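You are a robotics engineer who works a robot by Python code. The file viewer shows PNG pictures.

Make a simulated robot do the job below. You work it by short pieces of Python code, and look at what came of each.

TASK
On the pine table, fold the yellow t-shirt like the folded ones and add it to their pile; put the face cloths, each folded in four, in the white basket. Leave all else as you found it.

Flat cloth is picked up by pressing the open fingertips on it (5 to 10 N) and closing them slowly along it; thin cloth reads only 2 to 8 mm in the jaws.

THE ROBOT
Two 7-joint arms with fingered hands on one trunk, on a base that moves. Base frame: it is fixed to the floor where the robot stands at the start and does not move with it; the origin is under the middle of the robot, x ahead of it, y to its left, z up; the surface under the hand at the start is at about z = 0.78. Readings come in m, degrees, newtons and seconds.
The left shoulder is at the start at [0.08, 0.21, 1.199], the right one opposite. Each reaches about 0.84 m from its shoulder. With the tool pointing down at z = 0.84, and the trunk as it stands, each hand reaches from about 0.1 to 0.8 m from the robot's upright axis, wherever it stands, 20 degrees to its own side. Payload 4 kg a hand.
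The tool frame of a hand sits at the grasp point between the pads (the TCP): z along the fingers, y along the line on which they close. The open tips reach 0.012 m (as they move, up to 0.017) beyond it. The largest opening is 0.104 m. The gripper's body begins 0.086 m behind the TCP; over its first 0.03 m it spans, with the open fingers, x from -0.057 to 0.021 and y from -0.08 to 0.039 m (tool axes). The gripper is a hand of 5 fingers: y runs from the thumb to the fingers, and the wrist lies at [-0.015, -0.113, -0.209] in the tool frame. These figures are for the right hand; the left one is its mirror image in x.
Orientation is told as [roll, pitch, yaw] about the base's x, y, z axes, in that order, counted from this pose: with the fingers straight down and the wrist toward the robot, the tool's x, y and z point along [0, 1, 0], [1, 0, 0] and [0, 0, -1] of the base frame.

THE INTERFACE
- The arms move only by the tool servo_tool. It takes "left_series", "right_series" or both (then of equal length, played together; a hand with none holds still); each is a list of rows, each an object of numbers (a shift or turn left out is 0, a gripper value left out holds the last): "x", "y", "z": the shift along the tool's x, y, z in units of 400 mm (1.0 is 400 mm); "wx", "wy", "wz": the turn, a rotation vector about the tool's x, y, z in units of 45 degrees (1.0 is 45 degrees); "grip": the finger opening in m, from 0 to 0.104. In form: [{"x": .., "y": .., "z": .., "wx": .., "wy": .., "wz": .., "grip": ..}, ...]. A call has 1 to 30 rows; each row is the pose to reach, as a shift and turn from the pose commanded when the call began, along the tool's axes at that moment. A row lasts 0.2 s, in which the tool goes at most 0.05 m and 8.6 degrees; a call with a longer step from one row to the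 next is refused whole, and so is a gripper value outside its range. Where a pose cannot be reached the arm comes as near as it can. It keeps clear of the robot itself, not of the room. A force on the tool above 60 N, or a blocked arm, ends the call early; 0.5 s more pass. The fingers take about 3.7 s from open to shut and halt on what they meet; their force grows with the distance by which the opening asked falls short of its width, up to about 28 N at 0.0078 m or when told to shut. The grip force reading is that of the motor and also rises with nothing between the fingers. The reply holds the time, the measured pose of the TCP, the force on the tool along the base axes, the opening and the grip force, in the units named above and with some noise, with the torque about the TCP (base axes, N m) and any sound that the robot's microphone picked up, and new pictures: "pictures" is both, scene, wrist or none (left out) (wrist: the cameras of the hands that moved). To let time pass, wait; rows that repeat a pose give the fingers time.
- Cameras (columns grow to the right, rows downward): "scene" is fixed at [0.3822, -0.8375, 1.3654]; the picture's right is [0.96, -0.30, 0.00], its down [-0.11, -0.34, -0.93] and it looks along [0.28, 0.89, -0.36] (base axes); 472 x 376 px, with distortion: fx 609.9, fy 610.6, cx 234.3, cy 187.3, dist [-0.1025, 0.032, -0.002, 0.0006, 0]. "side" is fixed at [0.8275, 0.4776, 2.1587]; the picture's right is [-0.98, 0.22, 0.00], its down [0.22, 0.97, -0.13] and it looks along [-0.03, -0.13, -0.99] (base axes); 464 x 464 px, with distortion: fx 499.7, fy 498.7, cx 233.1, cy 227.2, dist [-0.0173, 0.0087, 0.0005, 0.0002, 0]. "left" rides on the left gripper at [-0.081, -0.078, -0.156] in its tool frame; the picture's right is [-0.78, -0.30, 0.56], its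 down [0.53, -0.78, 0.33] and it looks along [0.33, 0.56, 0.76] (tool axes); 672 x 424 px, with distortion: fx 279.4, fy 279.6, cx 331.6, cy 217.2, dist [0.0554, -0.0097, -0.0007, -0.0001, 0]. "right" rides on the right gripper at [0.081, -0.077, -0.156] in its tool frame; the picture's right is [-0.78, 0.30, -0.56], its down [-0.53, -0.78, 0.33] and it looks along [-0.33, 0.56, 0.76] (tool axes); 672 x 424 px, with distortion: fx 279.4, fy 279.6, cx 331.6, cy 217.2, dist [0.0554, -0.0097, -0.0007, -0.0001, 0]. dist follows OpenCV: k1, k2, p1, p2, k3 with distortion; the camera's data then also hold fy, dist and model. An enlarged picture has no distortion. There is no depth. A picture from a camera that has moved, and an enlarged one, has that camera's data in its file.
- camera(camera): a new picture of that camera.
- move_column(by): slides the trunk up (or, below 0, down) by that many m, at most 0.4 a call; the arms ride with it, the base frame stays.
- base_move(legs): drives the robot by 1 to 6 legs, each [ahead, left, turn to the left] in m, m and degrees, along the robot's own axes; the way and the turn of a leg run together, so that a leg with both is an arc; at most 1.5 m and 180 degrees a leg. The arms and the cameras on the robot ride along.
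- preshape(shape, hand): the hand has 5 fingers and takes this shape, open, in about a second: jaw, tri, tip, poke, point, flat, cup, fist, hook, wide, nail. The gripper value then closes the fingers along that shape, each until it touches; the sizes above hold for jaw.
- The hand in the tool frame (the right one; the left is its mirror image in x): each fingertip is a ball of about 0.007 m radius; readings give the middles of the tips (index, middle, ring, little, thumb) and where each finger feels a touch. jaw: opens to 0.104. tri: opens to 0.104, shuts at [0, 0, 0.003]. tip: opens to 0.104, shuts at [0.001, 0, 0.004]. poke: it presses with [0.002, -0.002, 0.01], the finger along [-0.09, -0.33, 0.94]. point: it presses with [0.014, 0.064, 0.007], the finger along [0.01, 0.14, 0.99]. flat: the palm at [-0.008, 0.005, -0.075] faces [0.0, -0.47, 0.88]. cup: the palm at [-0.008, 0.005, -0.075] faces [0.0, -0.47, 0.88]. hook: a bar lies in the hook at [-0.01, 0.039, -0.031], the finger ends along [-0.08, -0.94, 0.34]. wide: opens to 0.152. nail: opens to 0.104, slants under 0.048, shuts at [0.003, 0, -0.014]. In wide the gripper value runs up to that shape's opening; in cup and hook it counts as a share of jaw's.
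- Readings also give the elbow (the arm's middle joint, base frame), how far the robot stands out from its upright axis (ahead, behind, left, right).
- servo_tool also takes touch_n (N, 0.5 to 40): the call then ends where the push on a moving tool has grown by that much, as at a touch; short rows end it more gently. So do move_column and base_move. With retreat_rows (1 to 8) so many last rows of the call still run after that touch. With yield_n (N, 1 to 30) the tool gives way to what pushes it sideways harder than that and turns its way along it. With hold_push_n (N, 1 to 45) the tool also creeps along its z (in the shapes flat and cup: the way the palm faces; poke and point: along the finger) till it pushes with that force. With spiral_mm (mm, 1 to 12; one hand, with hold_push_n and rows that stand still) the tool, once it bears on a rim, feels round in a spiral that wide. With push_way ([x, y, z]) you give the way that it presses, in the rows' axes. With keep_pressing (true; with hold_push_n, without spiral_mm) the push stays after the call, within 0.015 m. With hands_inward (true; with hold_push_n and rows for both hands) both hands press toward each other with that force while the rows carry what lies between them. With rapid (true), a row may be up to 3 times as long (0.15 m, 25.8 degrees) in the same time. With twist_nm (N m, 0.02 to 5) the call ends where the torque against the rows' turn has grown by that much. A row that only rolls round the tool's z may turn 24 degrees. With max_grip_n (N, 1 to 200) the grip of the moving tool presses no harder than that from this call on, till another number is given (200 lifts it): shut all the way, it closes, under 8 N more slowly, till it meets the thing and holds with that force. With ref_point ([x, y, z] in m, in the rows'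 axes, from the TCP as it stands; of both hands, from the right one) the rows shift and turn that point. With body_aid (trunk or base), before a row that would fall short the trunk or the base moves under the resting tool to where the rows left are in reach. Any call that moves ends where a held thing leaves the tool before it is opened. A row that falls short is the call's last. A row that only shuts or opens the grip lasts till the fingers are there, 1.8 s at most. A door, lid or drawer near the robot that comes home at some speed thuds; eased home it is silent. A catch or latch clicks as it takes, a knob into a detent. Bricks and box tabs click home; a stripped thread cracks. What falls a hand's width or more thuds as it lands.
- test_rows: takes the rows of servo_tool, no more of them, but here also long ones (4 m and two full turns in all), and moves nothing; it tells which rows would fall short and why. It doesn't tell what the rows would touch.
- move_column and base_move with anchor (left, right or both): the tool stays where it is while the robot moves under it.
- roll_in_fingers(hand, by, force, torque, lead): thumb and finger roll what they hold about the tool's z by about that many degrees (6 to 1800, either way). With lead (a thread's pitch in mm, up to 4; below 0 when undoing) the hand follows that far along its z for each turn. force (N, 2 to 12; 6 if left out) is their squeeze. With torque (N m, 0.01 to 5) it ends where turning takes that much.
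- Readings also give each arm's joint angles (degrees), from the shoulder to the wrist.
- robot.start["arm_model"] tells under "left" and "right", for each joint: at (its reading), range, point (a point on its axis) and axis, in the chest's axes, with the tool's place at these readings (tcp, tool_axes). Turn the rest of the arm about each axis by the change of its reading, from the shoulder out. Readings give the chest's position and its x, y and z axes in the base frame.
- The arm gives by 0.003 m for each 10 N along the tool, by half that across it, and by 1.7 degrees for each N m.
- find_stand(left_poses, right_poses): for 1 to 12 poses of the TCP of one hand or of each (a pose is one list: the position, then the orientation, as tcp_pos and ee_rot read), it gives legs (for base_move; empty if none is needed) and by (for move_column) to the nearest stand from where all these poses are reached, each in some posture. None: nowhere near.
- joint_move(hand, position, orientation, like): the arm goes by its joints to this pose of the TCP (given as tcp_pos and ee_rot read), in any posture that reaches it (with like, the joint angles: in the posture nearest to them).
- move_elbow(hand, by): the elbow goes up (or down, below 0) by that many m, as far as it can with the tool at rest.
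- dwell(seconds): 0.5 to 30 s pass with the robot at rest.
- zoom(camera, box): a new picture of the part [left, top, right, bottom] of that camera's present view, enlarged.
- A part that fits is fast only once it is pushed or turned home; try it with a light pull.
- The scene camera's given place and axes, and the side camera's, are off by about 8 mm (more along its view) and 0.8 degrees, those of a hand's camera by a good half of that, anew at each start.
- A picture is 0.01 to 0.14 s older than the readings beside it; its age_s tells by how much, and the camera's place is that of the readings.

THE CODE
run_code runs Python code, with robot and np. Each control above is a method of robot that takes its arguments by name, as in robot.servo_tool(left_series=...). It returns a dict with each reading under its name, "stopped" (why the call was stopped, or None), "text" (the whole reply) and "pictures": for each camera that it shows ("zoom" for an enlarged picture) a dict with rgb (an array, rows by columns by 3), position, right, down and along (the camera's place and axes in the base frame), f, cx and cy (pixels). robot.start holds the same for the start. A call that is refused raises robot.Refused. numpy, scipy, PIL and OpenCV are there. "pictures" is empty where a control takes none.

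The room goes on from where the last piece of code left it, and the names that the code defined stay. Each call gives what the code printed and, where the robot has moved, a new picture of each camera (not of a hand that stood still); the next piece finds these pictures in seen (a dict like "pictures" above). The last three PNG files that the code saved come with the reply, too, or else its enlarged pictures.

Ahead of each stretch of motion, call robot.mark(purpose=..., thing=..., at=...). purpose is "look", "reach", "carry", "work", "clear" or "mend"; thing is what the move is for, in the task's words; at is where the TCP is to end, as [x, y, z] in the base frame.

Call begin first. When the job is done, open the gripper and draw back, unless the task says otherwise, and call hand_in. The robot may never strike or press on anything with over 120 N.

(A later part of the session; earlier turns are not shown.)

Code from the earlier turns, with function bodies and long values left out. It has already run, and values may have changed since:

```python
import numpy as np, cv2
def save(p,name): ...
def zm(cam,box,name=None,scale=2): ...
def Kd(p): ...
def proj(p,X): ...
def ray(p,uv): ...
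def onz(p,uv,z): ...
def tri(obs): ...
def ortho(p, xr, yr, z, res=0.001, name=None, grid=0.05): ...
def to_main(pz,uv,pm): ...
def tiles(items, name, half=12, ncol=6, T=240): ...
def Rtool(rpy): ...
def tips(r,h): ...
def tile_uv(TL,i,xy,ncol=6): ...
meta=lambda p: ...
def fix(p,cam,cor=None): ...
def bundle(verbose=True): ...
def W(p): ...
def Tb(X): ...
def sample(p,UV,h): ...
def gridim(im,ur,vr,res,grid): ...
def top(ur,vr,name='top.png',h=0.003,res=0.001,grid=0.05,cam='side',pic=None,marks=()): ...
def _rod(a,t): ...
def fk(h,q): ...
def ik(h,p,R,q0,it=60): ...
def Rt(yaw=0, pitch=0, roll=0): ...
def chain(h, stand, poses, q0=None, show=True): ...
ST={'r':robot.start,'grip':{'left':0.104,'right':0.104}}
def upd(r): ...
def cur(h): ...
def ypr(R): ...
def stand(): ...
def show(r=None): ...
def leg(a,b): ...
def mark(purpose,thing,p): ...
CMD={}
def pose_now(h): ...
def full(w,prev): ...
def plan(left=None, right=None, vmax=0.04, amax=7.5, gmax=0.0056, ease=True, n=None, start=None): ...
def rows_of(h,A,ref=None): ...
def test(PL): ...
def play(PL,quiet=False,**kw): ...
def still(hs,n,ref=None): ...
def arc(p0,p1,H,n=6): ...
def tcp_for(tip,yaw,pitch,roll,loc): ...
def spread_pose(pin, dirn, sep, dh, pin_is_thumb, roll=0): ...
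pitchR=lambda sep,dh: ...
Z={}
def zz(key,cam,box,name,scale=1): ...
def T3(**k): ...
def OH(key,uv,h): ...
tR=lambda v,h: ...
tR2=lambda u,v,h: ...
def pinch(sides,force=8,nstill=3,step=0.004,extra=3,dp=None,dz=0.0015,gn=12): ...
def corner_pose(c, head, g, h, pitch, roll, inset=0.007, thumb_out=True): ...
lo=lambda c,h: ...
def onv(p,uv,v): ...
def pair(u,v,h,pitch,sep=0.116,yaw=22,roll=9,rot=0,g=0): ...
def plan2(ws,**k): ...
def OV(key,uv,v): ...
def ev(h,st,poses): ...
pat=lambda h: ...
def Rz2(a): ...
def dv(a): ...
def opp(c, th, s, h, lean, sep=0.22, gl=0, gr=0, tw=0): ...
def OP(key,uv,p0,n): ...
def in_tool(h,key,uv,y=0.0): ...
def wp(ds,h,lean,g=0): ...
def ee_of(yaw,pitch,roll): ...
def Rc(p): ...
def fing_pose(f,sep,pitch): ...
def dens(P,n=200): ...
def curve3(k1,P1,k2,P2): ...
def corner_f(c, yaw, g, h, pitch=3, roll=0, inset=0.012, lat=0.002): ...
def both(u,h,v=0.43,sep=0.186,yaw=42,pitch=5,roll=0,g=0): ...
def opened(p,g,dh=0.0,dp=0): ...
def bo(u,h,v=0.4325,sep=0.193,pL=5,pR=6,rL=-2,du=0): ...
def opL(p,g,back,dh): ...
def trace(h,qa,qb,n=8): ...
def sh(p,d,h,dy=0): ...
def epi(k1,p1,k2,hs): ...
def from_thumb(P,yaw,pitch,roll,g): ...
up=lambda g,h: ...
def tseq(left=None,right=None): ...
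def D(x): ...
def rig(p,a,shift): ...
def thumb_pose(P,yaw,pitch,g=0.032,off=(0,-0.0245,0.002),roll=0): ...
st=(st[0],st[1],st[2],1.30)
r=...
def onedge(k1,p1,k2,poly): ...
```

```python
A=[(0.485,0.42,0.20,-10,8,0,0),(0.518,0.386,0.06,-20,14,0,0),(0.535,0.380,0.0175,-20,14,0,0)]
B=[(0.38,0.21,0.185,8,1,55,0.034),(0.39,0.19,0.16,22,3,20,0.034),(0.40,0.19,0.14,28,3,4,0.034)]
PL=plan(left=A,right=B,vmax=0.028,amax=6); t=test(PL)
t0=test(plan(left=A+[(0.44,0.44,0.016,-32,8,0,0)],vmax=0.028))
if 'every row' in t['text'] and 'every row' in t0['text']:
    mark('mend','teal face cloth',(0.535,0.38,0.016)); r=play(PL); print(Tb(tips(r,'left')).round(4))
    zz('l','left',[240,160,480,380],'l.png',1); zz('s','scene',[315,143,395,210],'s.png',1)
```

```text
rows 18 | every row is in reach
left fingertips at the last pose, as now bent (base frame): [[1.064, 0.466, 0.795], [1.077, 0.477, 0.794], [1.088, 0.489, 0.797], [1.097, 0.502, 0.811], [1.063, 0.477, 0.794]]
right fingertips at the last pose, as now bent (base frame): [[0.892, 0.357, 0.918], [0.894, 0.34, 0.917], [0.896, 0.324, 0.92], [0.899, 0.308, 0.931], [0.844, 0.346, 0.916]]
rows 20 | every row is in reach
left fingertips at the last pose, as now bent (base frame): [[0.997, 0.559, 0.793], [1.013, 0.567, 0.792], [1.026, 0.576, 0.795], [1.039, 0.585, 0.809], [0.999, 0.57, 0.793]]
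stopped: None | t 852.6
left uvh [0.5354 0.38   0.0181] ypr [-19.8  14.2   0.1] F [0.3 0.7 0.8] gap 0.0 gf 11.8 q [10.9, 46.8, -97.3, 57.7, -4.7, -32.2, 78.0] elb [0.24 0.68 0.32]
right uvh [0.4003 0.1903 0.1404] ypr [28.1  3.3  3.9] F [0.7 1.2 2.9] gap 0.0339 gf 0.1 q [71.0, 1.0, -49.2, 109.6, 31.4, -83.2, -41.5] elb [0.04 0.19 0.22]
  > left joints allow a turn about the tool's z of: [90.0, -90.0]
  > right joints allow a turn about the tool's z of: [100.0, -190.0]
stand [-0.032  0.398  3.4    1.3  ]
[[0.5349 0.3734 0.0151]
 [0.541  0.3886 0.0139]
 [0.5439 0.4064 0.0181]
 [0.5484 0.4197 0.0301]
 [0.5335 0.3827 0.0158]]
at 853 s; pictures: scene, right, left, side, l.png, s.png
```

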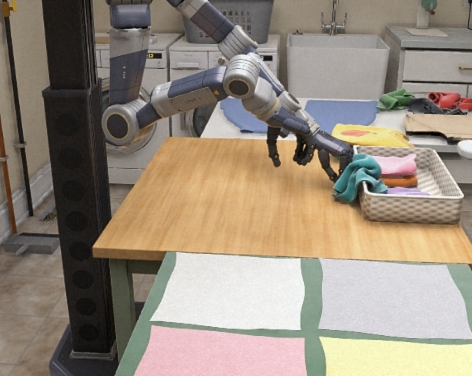

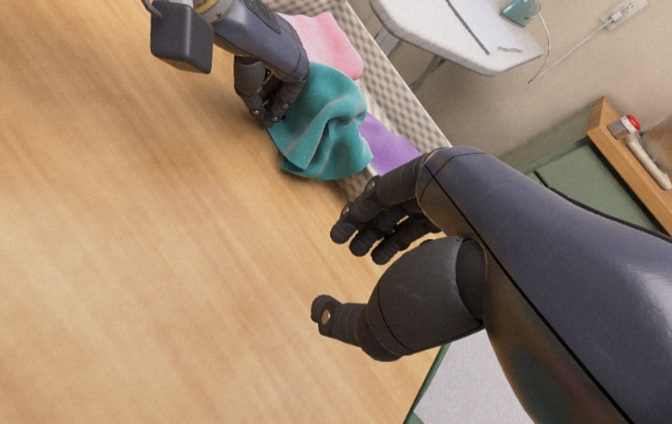

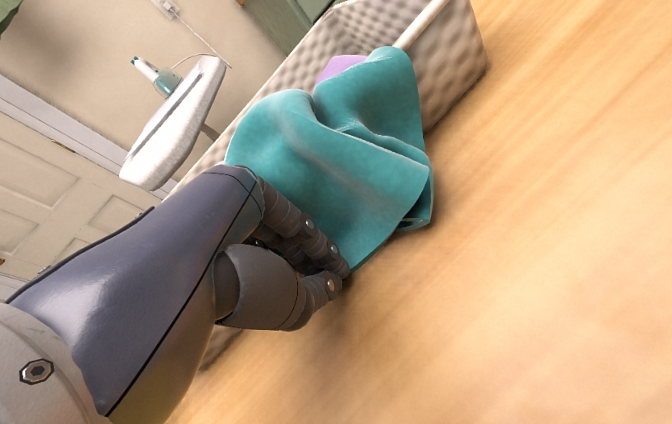

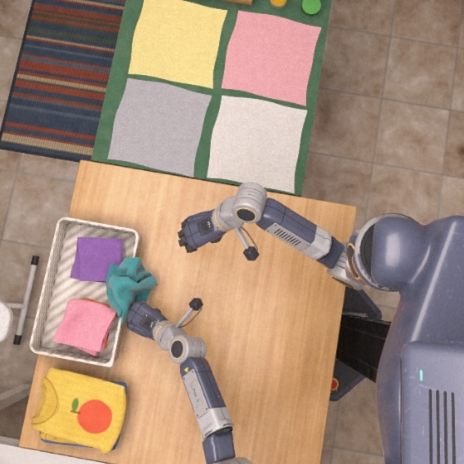

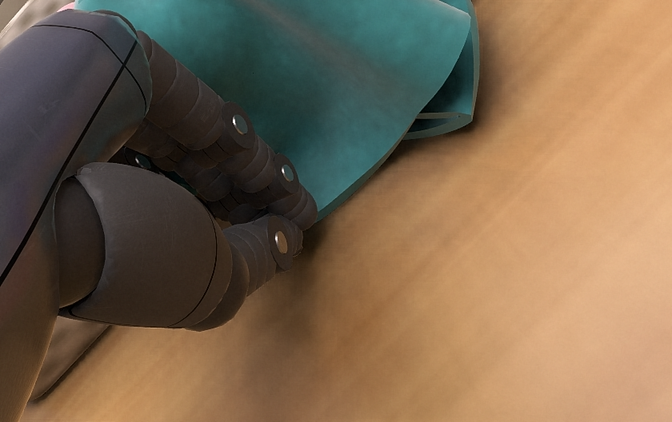

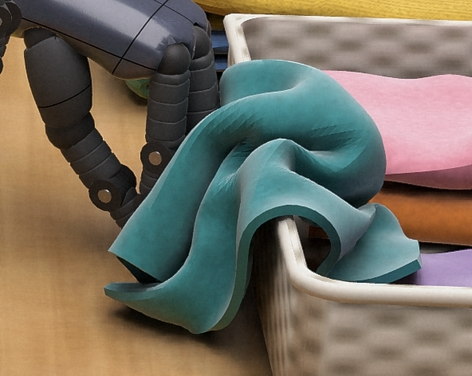

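```python
top((0.48,0.84),(0.15,0.58),'t.png',res=0.0005,grid=0.02,h=0.07); zz('r','right',[225,70,335,180],'r.png',2)
```

```text
at 853 s; pictures: t.png, r.png
```

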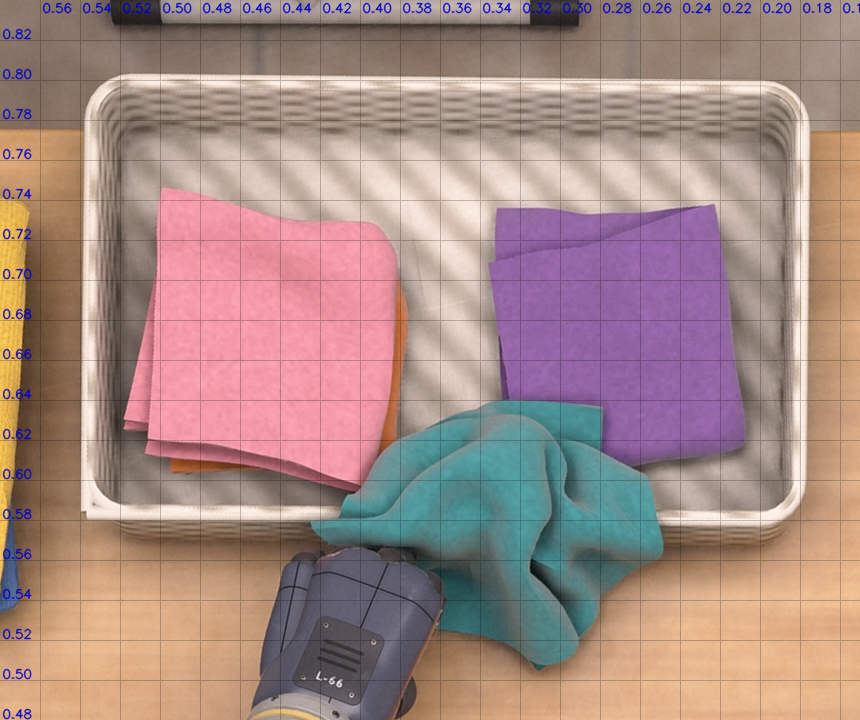

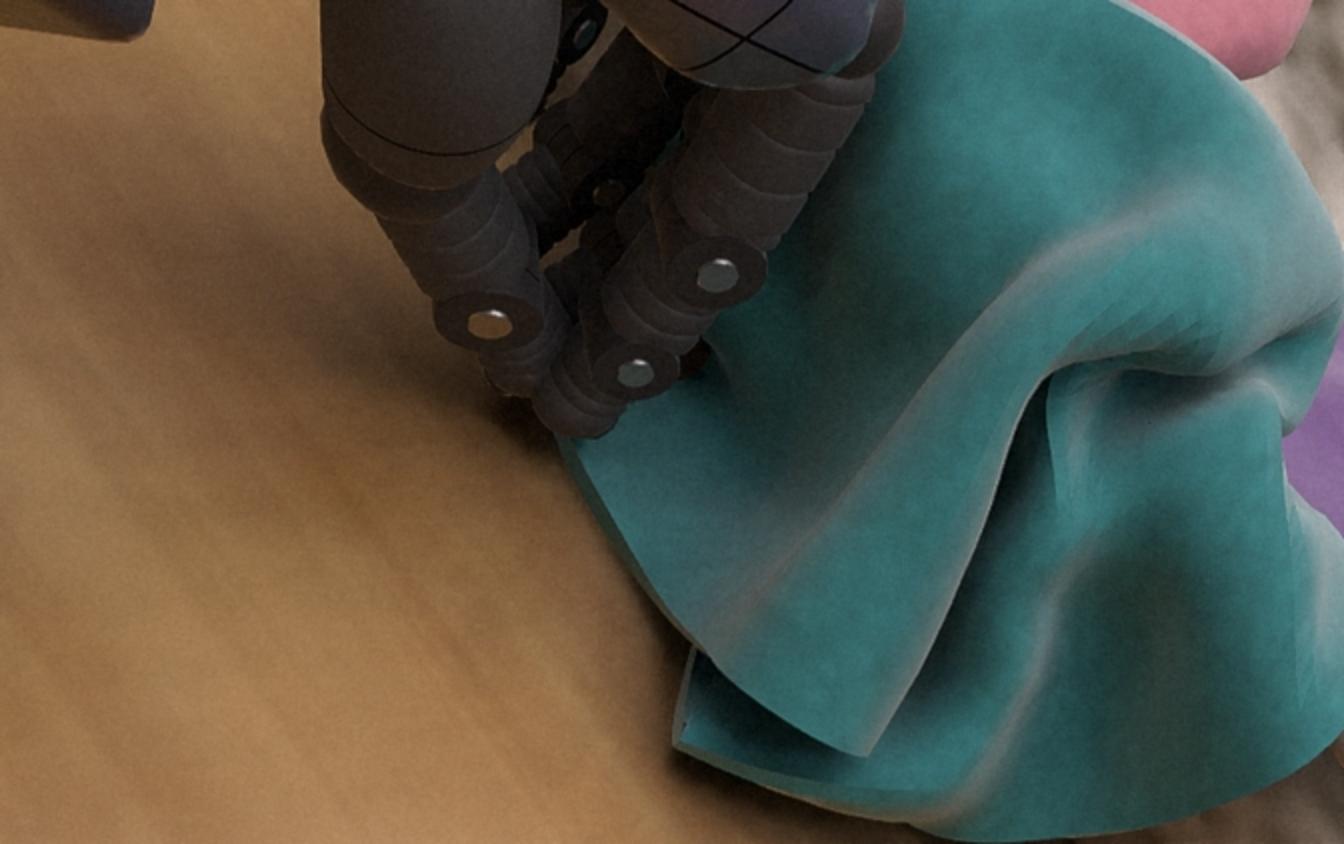

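```python
p=pose_now('left')
PL=plan(left=[(p[0]-0.10,p[1]+0.05,p[2],-30,10,0,0)],vmax=0.012); PL['left']=np.vstack([np.tile(p,(4,1)),PL['left']])
r=play(PL,hold_push_n=5)
zz('r','right',[110,40,360,200],'r.png',2); top((0.36,0.68),(0.20,0.56),'t.png',res=0.0005,grid=0.02)
```

```text
stopped: None | t 856.2
left uvh [0.4397 0.4285 0.0131] ypr [-30.2  10.4   0. ] F [ 5.5 -1.2 11.8] gap 0.0 gf 11.5 q [35.8, 46.4, -115.9, 79.0, -2.6, -30.0, 67.0] elb [0.2  0.76 0.32]
right uvh [0.3998 0.1907 0.1402] ypr [28.   3.3  4. ] F [ 0.  -0.3  2.2] gap 0.0339 gf 0.0 q [71.0, 0.8, -49.2, 109.6, 31.4, -83.1, -41.5] elb [0.04 0.19 0.22]
  > left_touch: [-, [0.0072, 0.0017, 0.0087], -, -, -]
  > left joints allow a turn about the tool's z of: [320.0, -170.0]
stand [-0.032  0.398  3.4    1.3  ]
at 858 s; pictures: scene, left, side, r.png, t.png
```

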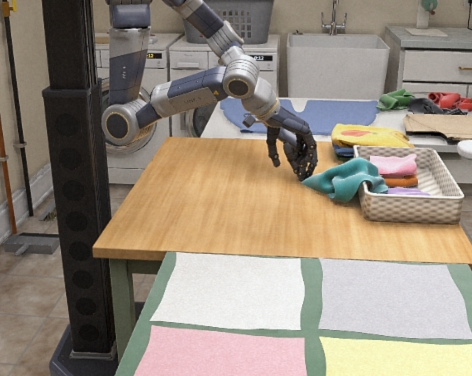

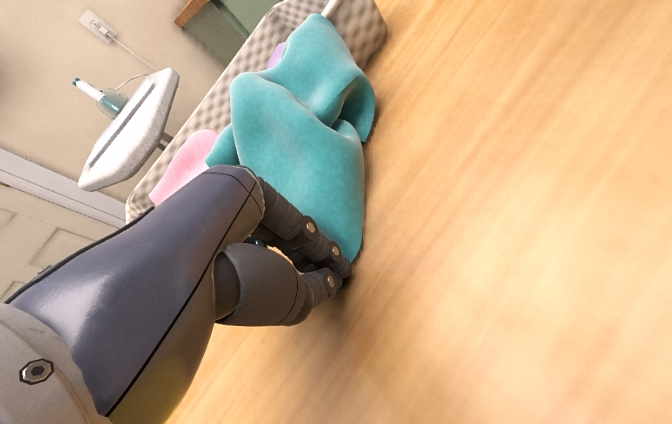

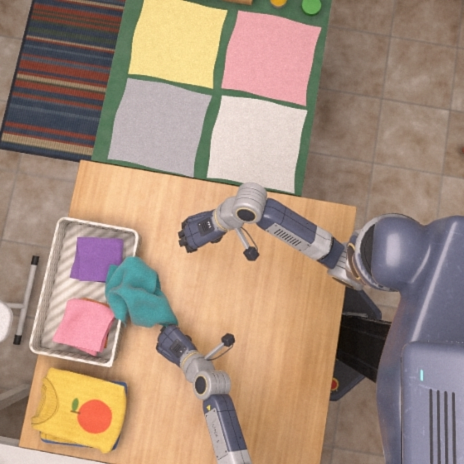

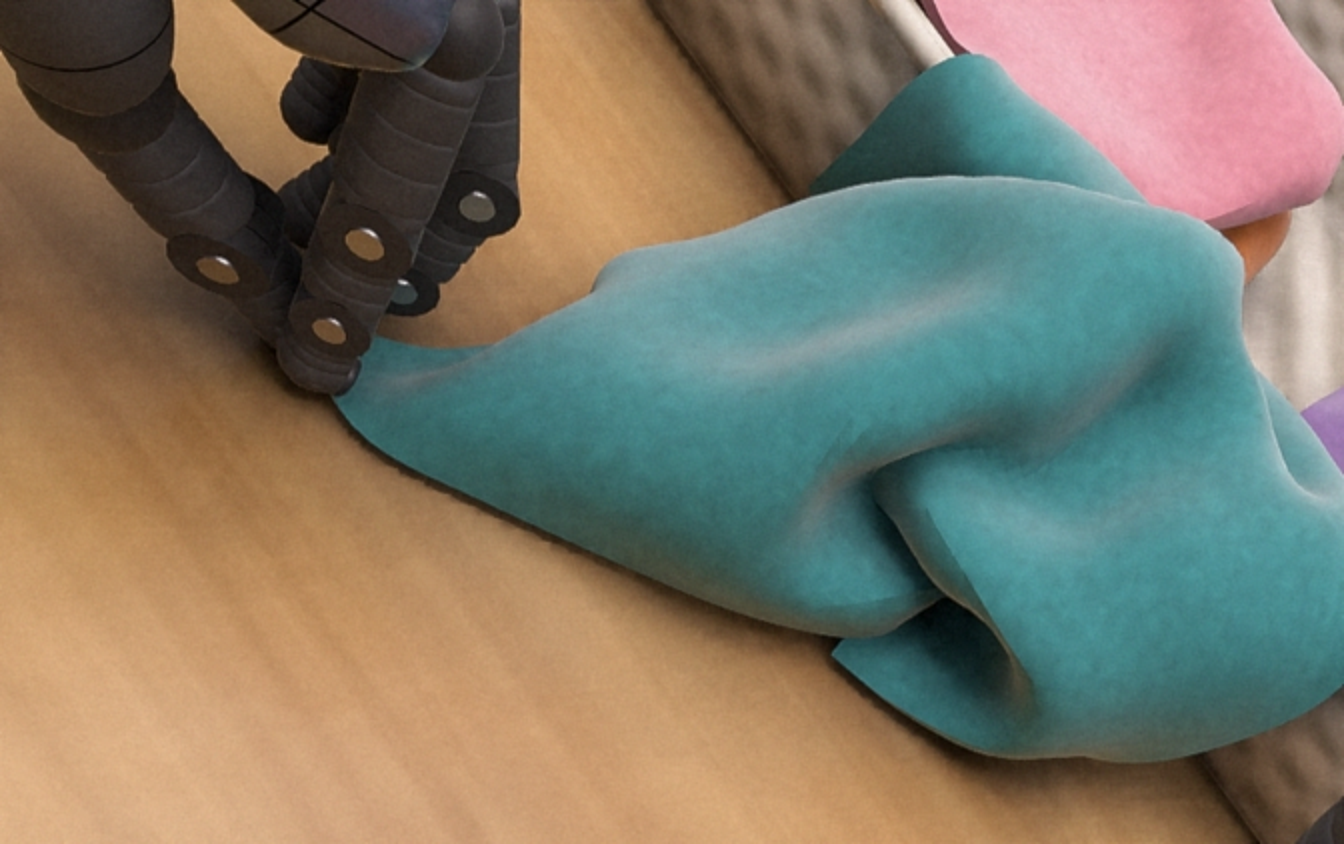

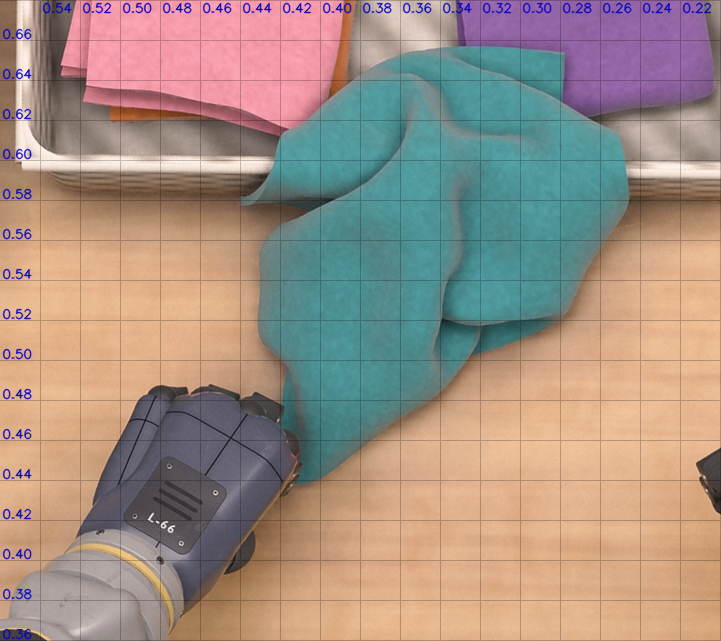

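```python
print(pose_now('left'), pose_now('right'))
top((0.34,0.82),(0.12,0.60),'t.png',res=0.0006,grid=0.02,h=0.01)
zz('S','scene',[290,125,430,225],'s.png',5)
```

```text
[ 4.39693642e-01  4.28485124e-01  1.31000000e-02 -3.02000000e+01
  1.04000000e+01  0.00000000e+00  0.00000000e+00] [ 0.39978102  0.19073653  0.1402     28.          3.3         4.
  0.034     ]
at 861 s; pictures: t.png
```

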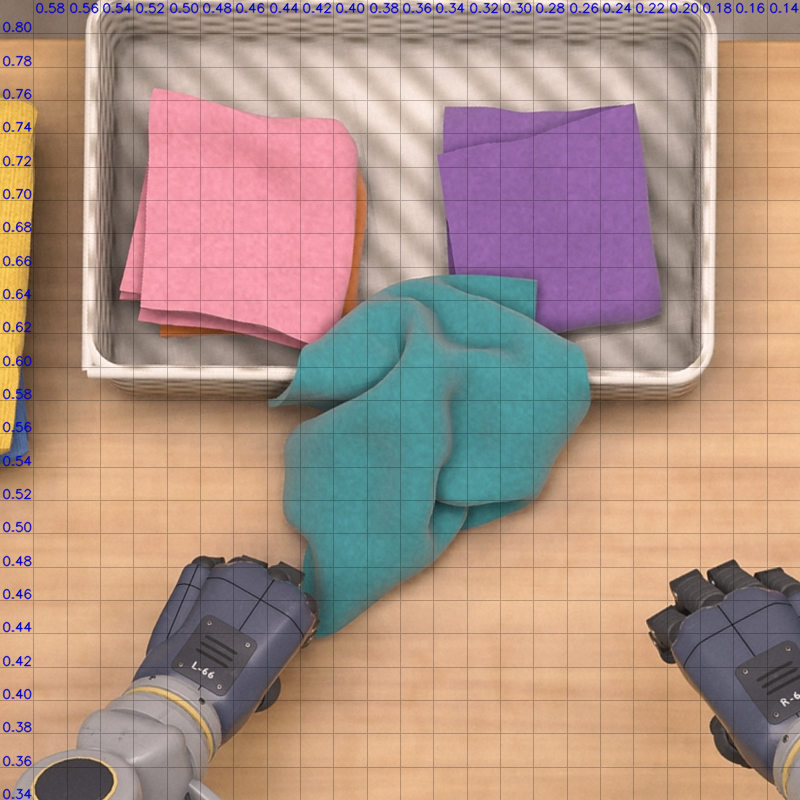

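```python
zz('S','scene',[290,125,430,225],'s1.png',2)
zz('L','left',[150,80,520,400],'l1.png',2)
zz('R','right',[0,0,420,300],'r1.png',2)
print(Tb(tips(ST['r'],'left')).round(4))
```

```text
[[0.4376 0.4215 0.0098]
 [0.4487 0.4357 0.0087]
 [0.4529 0.4516 0.0129]
 [0.4604 0.4648 0.025 ]
 [0.4382 0.4316 0.0104]]
at 865 s; pictures: s1.png, l1.png, r1.png
```

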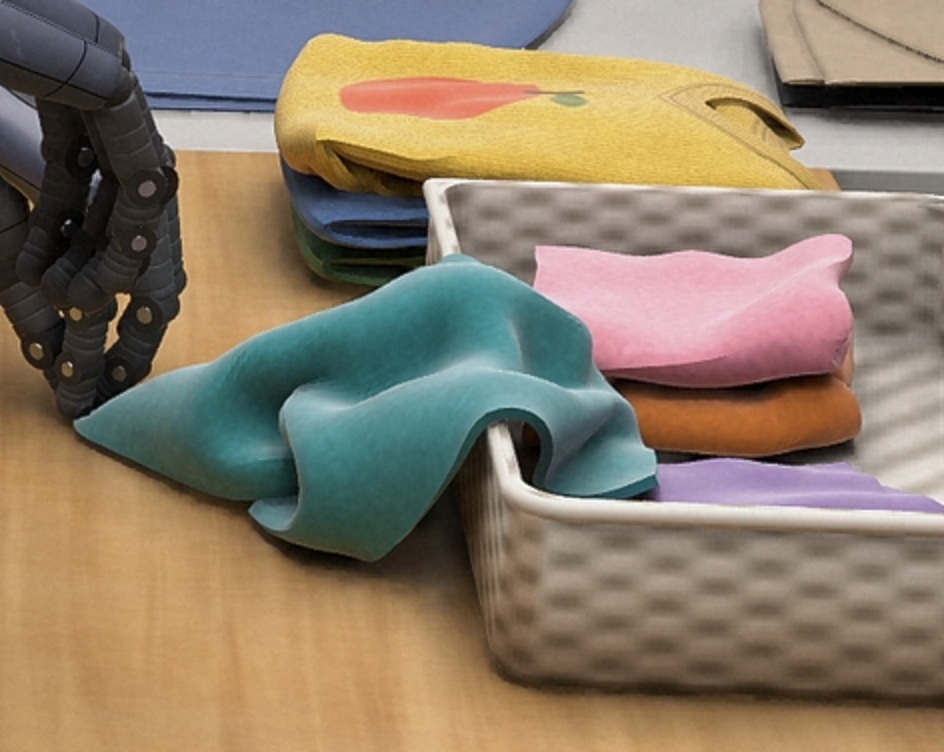

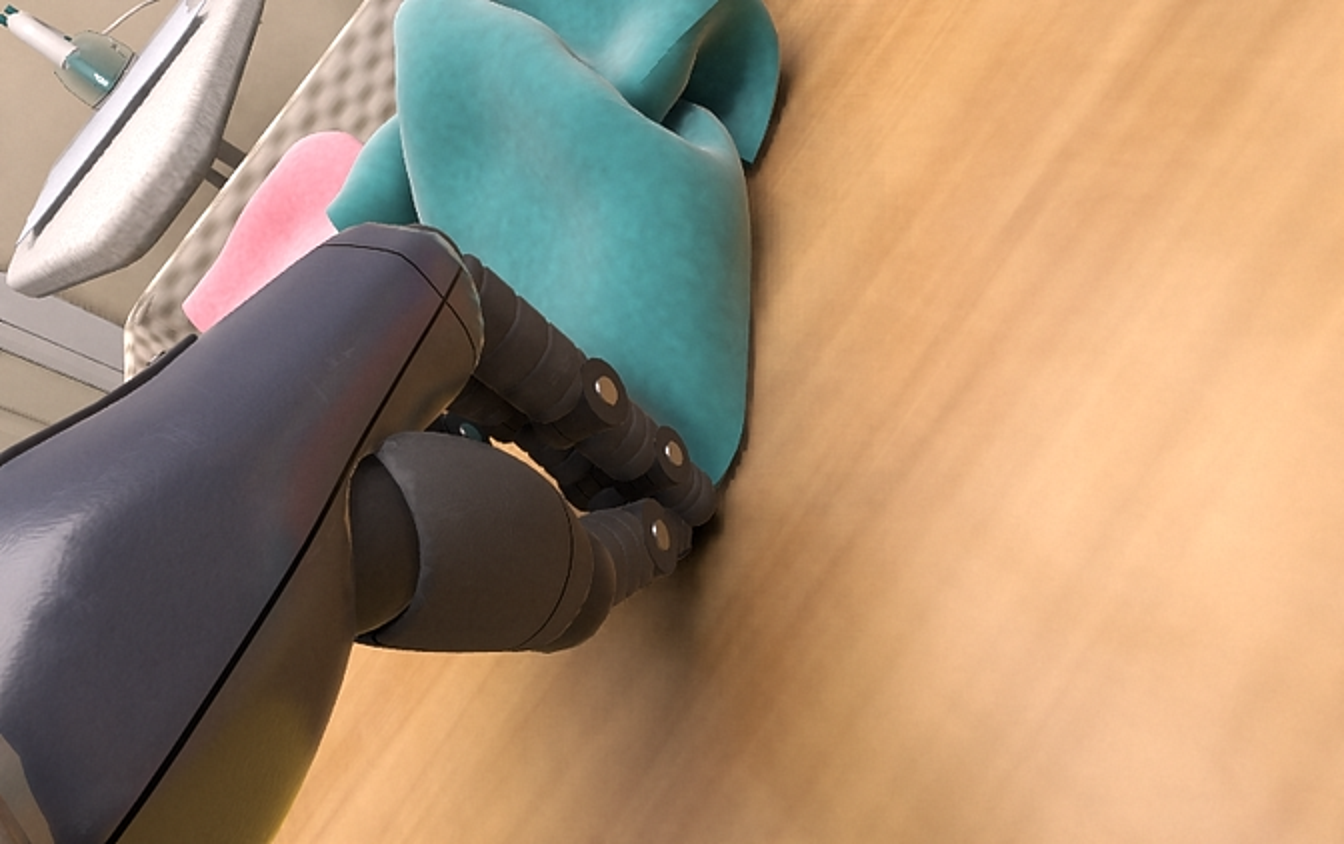

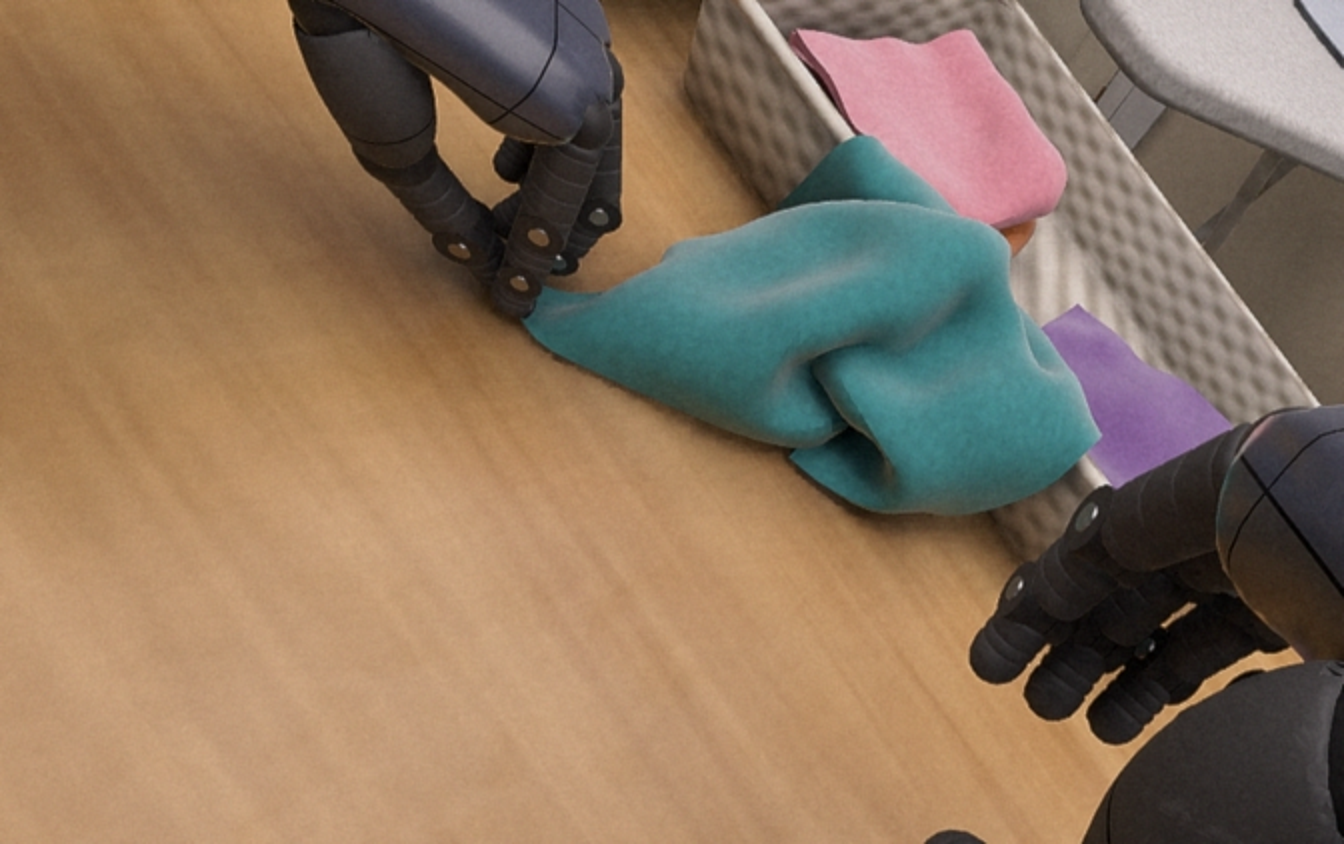

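```python
zz('S','scene',[290,160,335,195],'s1.png',2)
zz('R','right',[135,80,225,145],'r1.png',2)
top((0.40,0.54),(0.34,0.48),'t.png',res=0.0002,grid=0.02,h=0.005)
```

```text
at 869 s; pictures: s1.png, r1.png, t.png
```

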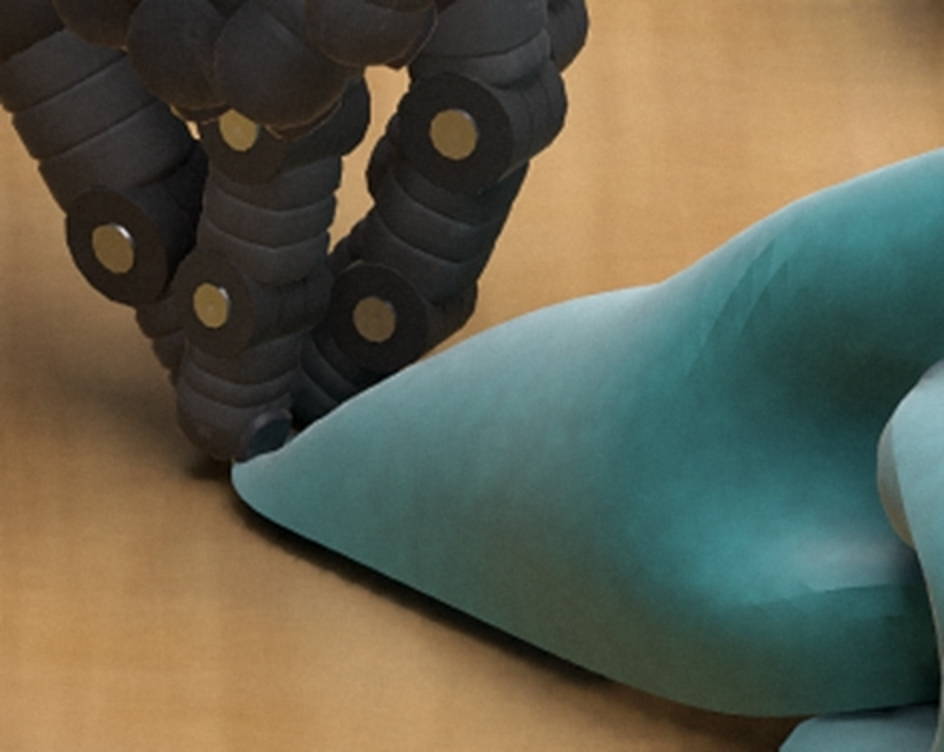

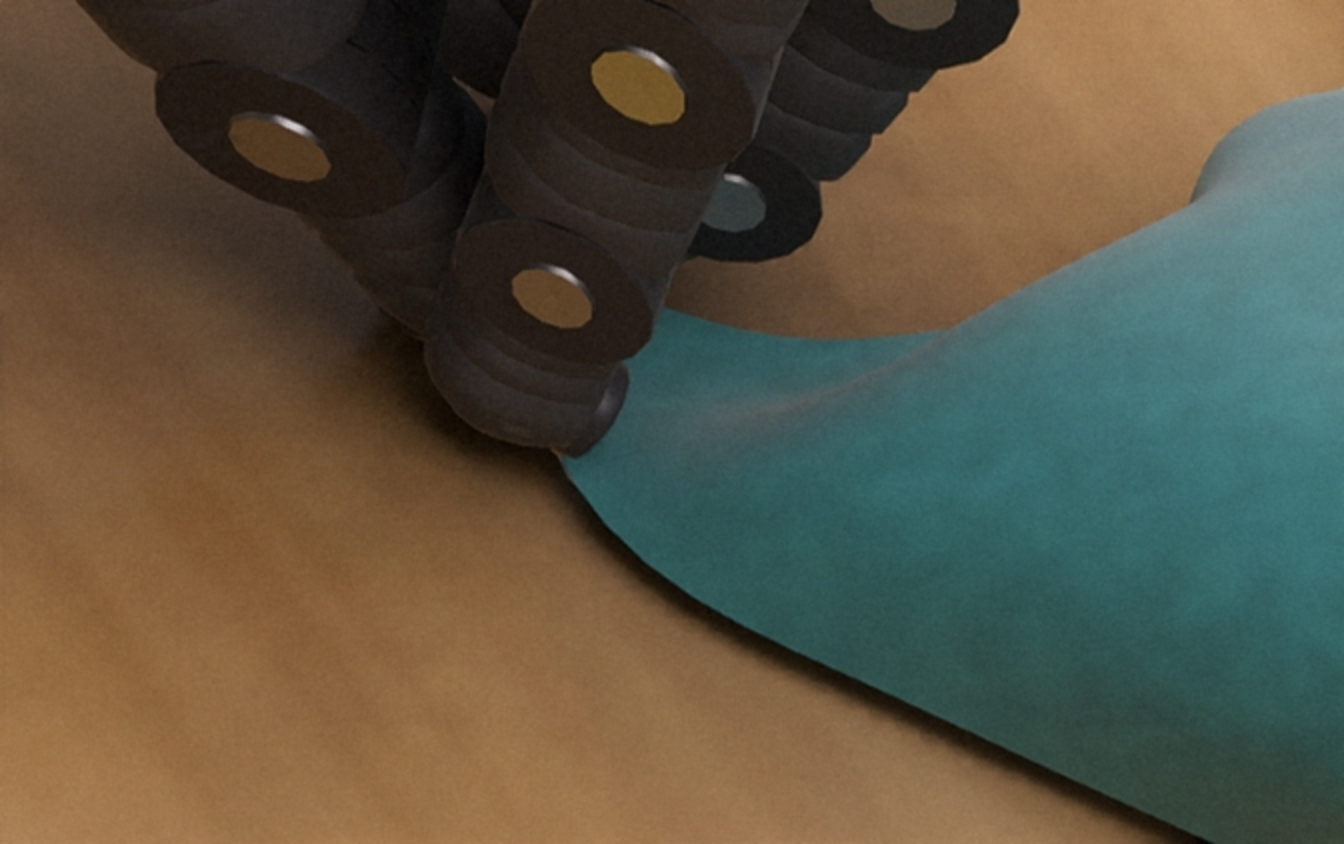

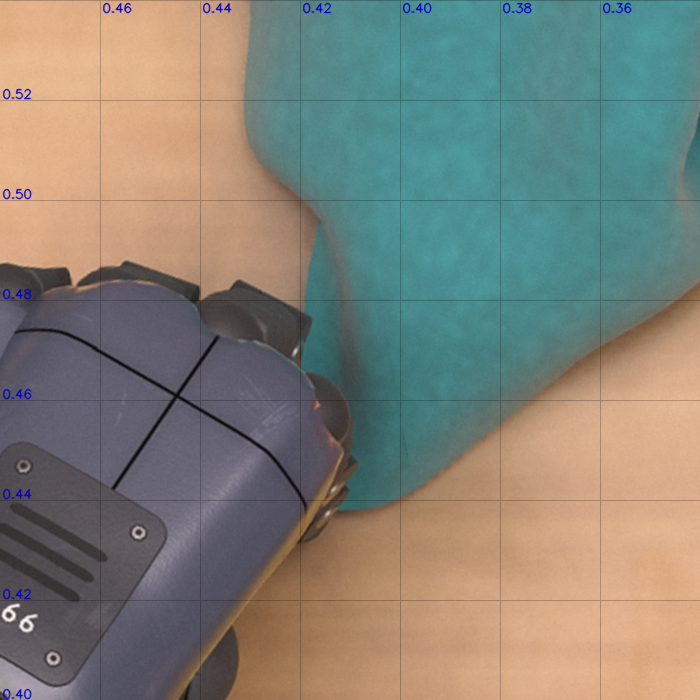

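```python
mark('mend','teal face cloth',(0.458,0.41,0.055))
PL=plan(left=[(0.439,0.429,0.03,-32,9,0,0.004),(0.445,0.424,0.052,-42,6,0,0.02),(0.452,0.418,0.058,-52,3,0,0.033)])
print(test(PL)['text'][:200])
r=play(PL)
zz('S','scene',[290,150,350,197],'s1.png',2)
zz('R','right',[125,70,255,160],'r1.png',2)
zz('L','left',[222,140,462,360],'l1.png',2)
```

```text
rows 8 | every row is in reach
left fingertips at the last pose, as now bent (base frame): [[0.996, 0.537, 0.829], [1.014, 0.54, 0.828], [1.029, 0.547, 0.833], [1.043, 0.55, 0.845], [1.004, 0.543, 0.831]]
every row is in reach
left fingertips at the last pose, as now bent (base frame): [[0.996, 0.537, 0.829], [1.014, 0.54, 0.828], [1.029, 0.547, 0.833], [1.043, 0.55, 0.845], [1.004, 0.543, 0.831]]
stopped: None | t 871.0
left uvh [0.4513 0.4189 0.0537] ypr [-52.    2.5  -0.3] F [1.4 0.  0.4] gap 0.0314 gf 0.1 q [16.9, 77.7, -133.6, 76.5, 37.9, -9.1, 56.3] elb [0.31 0.73 0.47]
right uvh [0.3999 0.1908 0.1402] ypr [28.   3.3  4. ] F [0.  0.2 2.2] gap 0.0339 gf 0.0 q [71.1, 0.7, -49.1, 109.8, 31.3, -83.2, -41.6] elb [0.04 0.19 0.22]
  > left joints allow a turn about the tool's z of: [10.0, -170.0]
stand [-0.032  0.398  3.4    1.3  ]
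at 871 s; pictures: scene, left, side, s1.png, r1.png, l1.png
```

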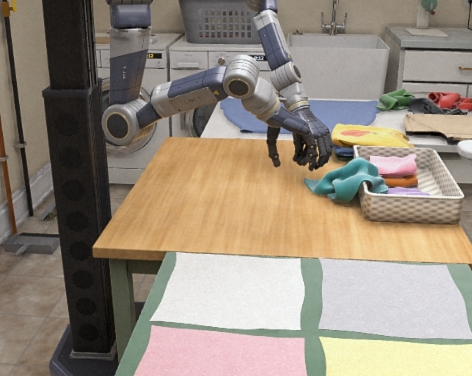

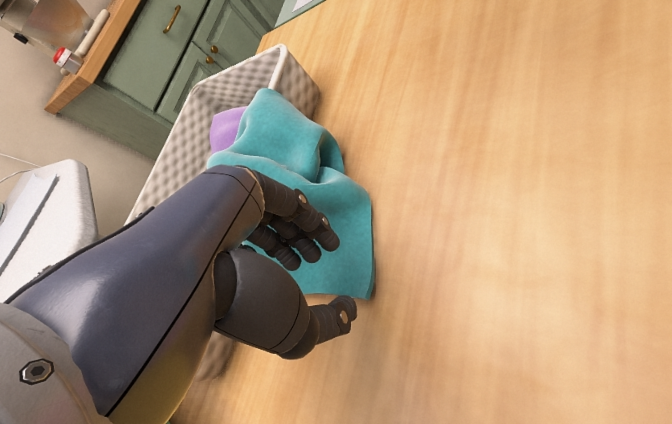

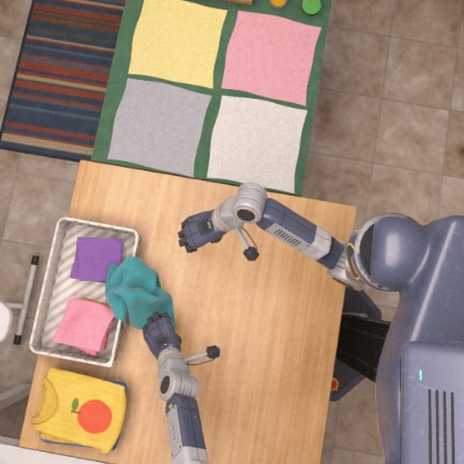

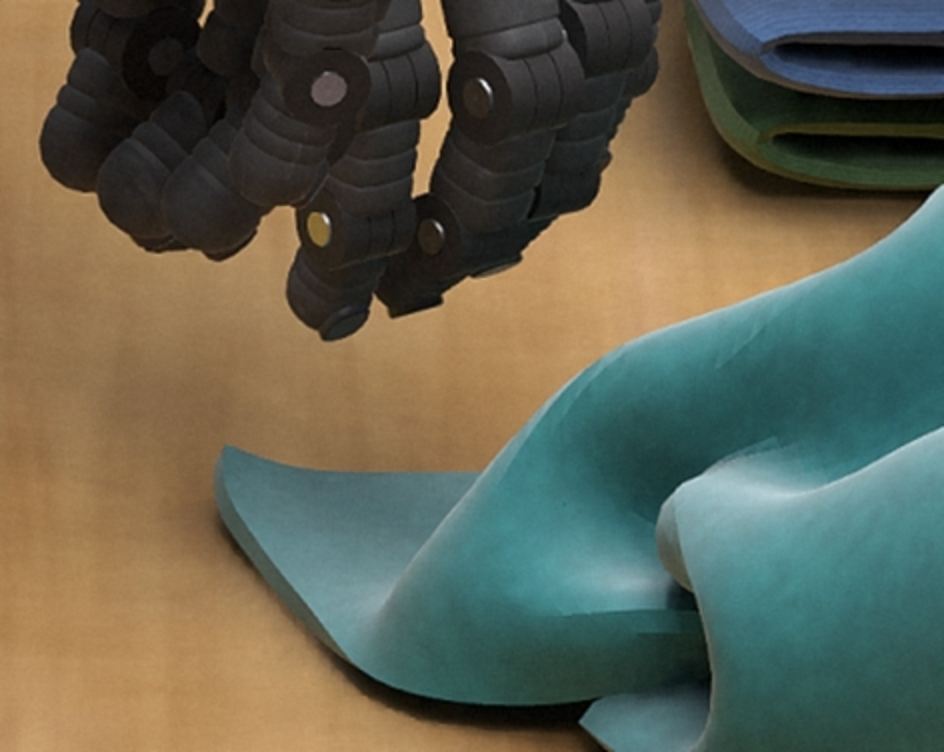

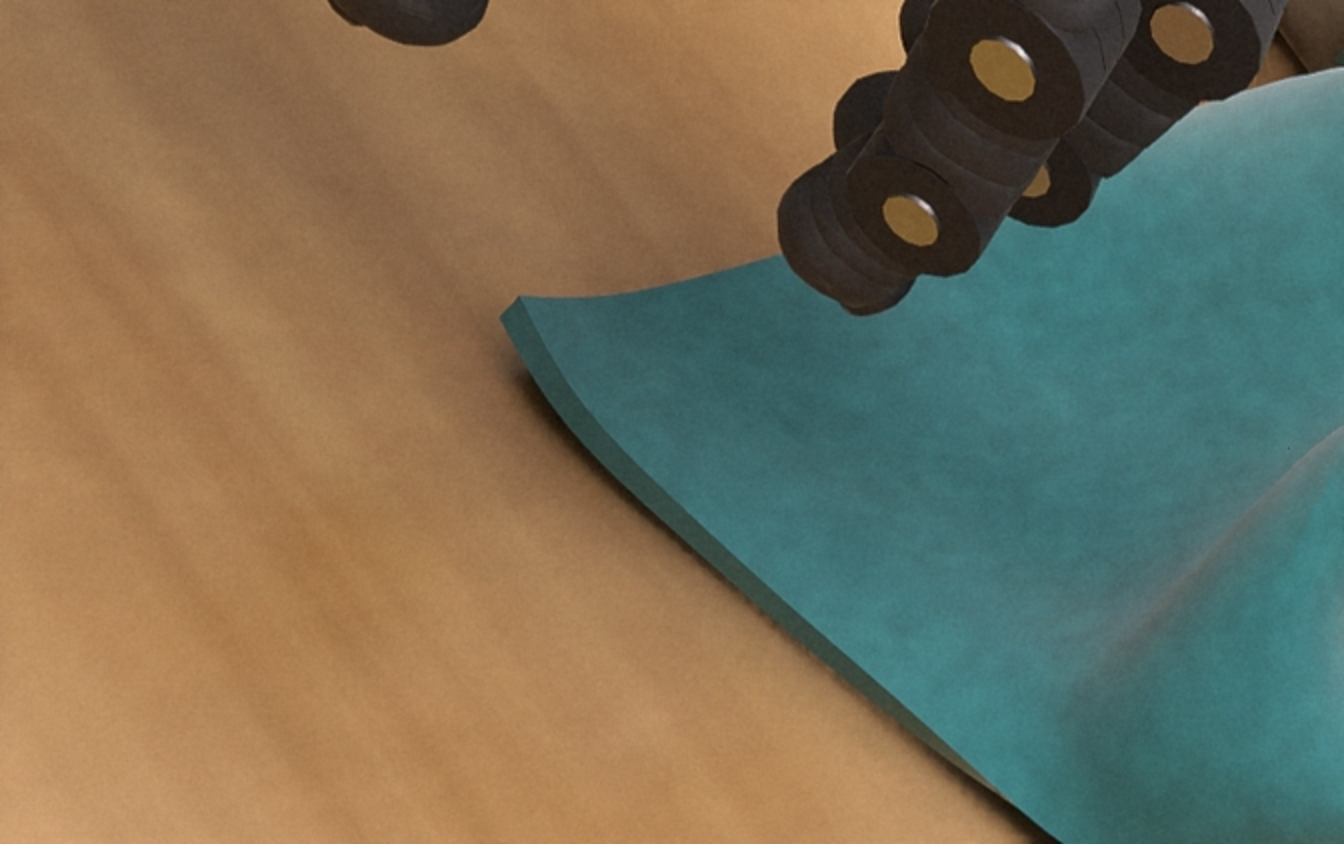

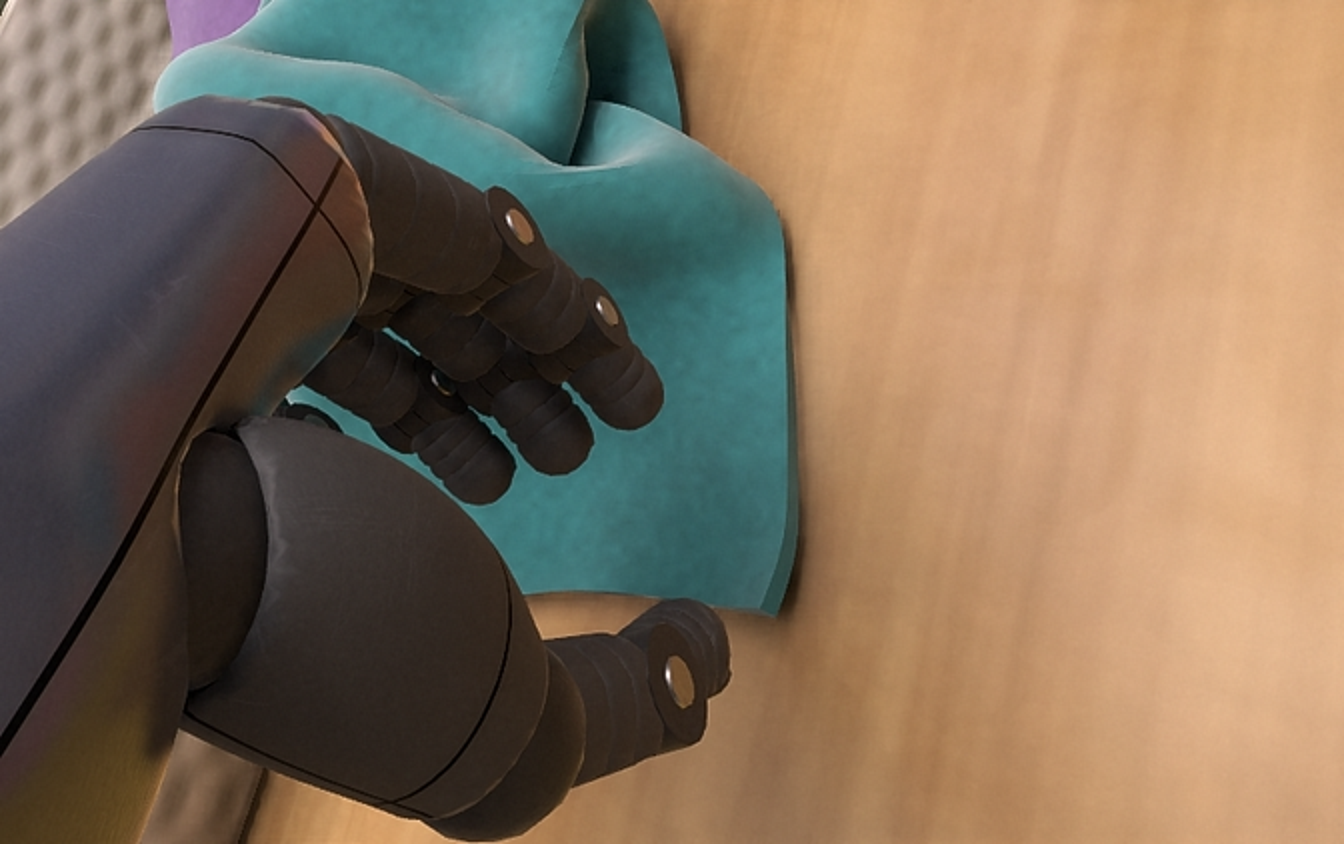

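```python
A_=T3(S=(226,446),R=(520,297),L=(762,610))
print(OH('S',(470,471),0.004),OH('R',(770,258),0.004),OH('L',(530,593),0.004))
print(OH('S',(340,652),0.004),OH('R',(900,720),0.004),OH('L',(785,300),0.004))
top((0.40,0.60),(0.28,0.48),'t.png',res=0.0003,grid=0.02,h=0.005)
```

```text
[0.4468 0.4269 0.0109] [np.float64(0.0006), np.float64(0.0008), np.float64(0.0012)]
[0.48934933 0.4372907  0.004     ] [0.48383    0.43285846 0.004     ] [0.51022524 0.43596907 0.004     ]
[0.46511916 0.35204157 0.004     ] [0.45967602 0.36648801 0.004     ] [0.46147411 0.35941967 0.004     ]
at 871 s; pictures: t.png
```

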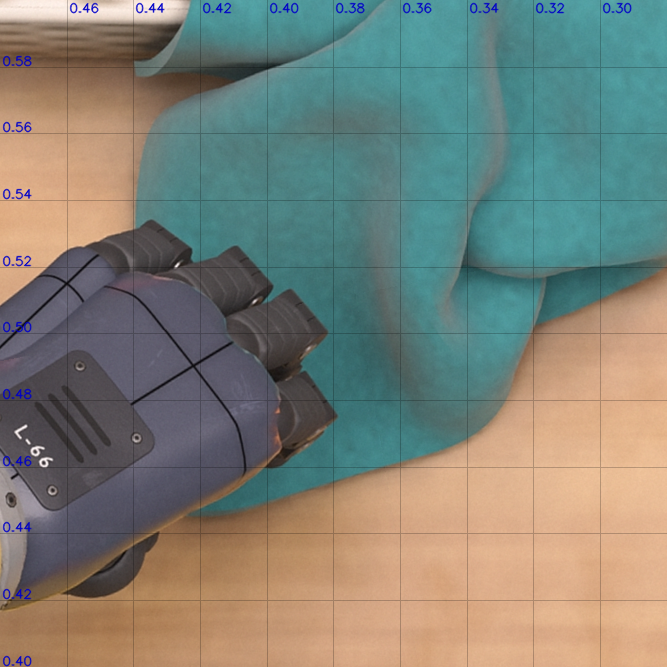

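```python
cp=corner_pose((0.4445,0.429),-36,0.033,0.0165,3,-2,0.012); print(cp)
mark('reach','teal face cloth',cp[:3])
PL=plan(left=[(cp[0]-0.002,cp[1]+0.002,0.04,-38,3,-2,0.033),cp],vmax=0.02)
print(test(PL)['text'][:60])
r=play(PL,touch_n=10)
zz('S','scene',[290,150,350,197],'s1.png',2)
zz('R','right',[125,70,255,160],'r1.png',2)
zz('L','left',[222,140,462,360],'l1.png',2)
```

```text
(np.float64(0.4734223575489044), np.float64(0.40798667723054405), 0.0165, -36, 3, -2, 0.033)
rows 6 | every row is in reach
left fingertips at the last pose, as now bent (base frame): [[1.026, 0.498, 0.792], [1.04, 0.507, 0.793], [1.055, 0.515, 0.796], [1.069, 0.523, 0.809], [1.006, 0.542, 0.792]]
every row is in reach
left fingertips at the last pose, as n
stopped: None | t 873.5
left uvh [0.4725 0.4078 0.0163] ypr [-36.1   3.1  -2.1] F [1.  0.1 2. ] gap 0.0314 gf 0.1 q [17.7, 63.1, -121.4, 68.5, 27.3, -20.9, 63.5] elb [0.28 0.72 0.39]
right uvh [0.3998 0.1909 0.1402] ypr [28.   3.3  4. ] F [0.4 0.1 1.7] gap 0.0339 gf 0.1 q [71.1, 0.7, -49.1, 109.7, 31.3, -83.1, -41.6] elb [0.04 0.19 0.22]
  > left joints allow a turn about the tool's z of: [90.0, -130.0]
stand [-0.032  0.398  3.4    1.3  ]
at 873 s; pictures: scene, left, side, s1.png, r1.png, l1.png
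```

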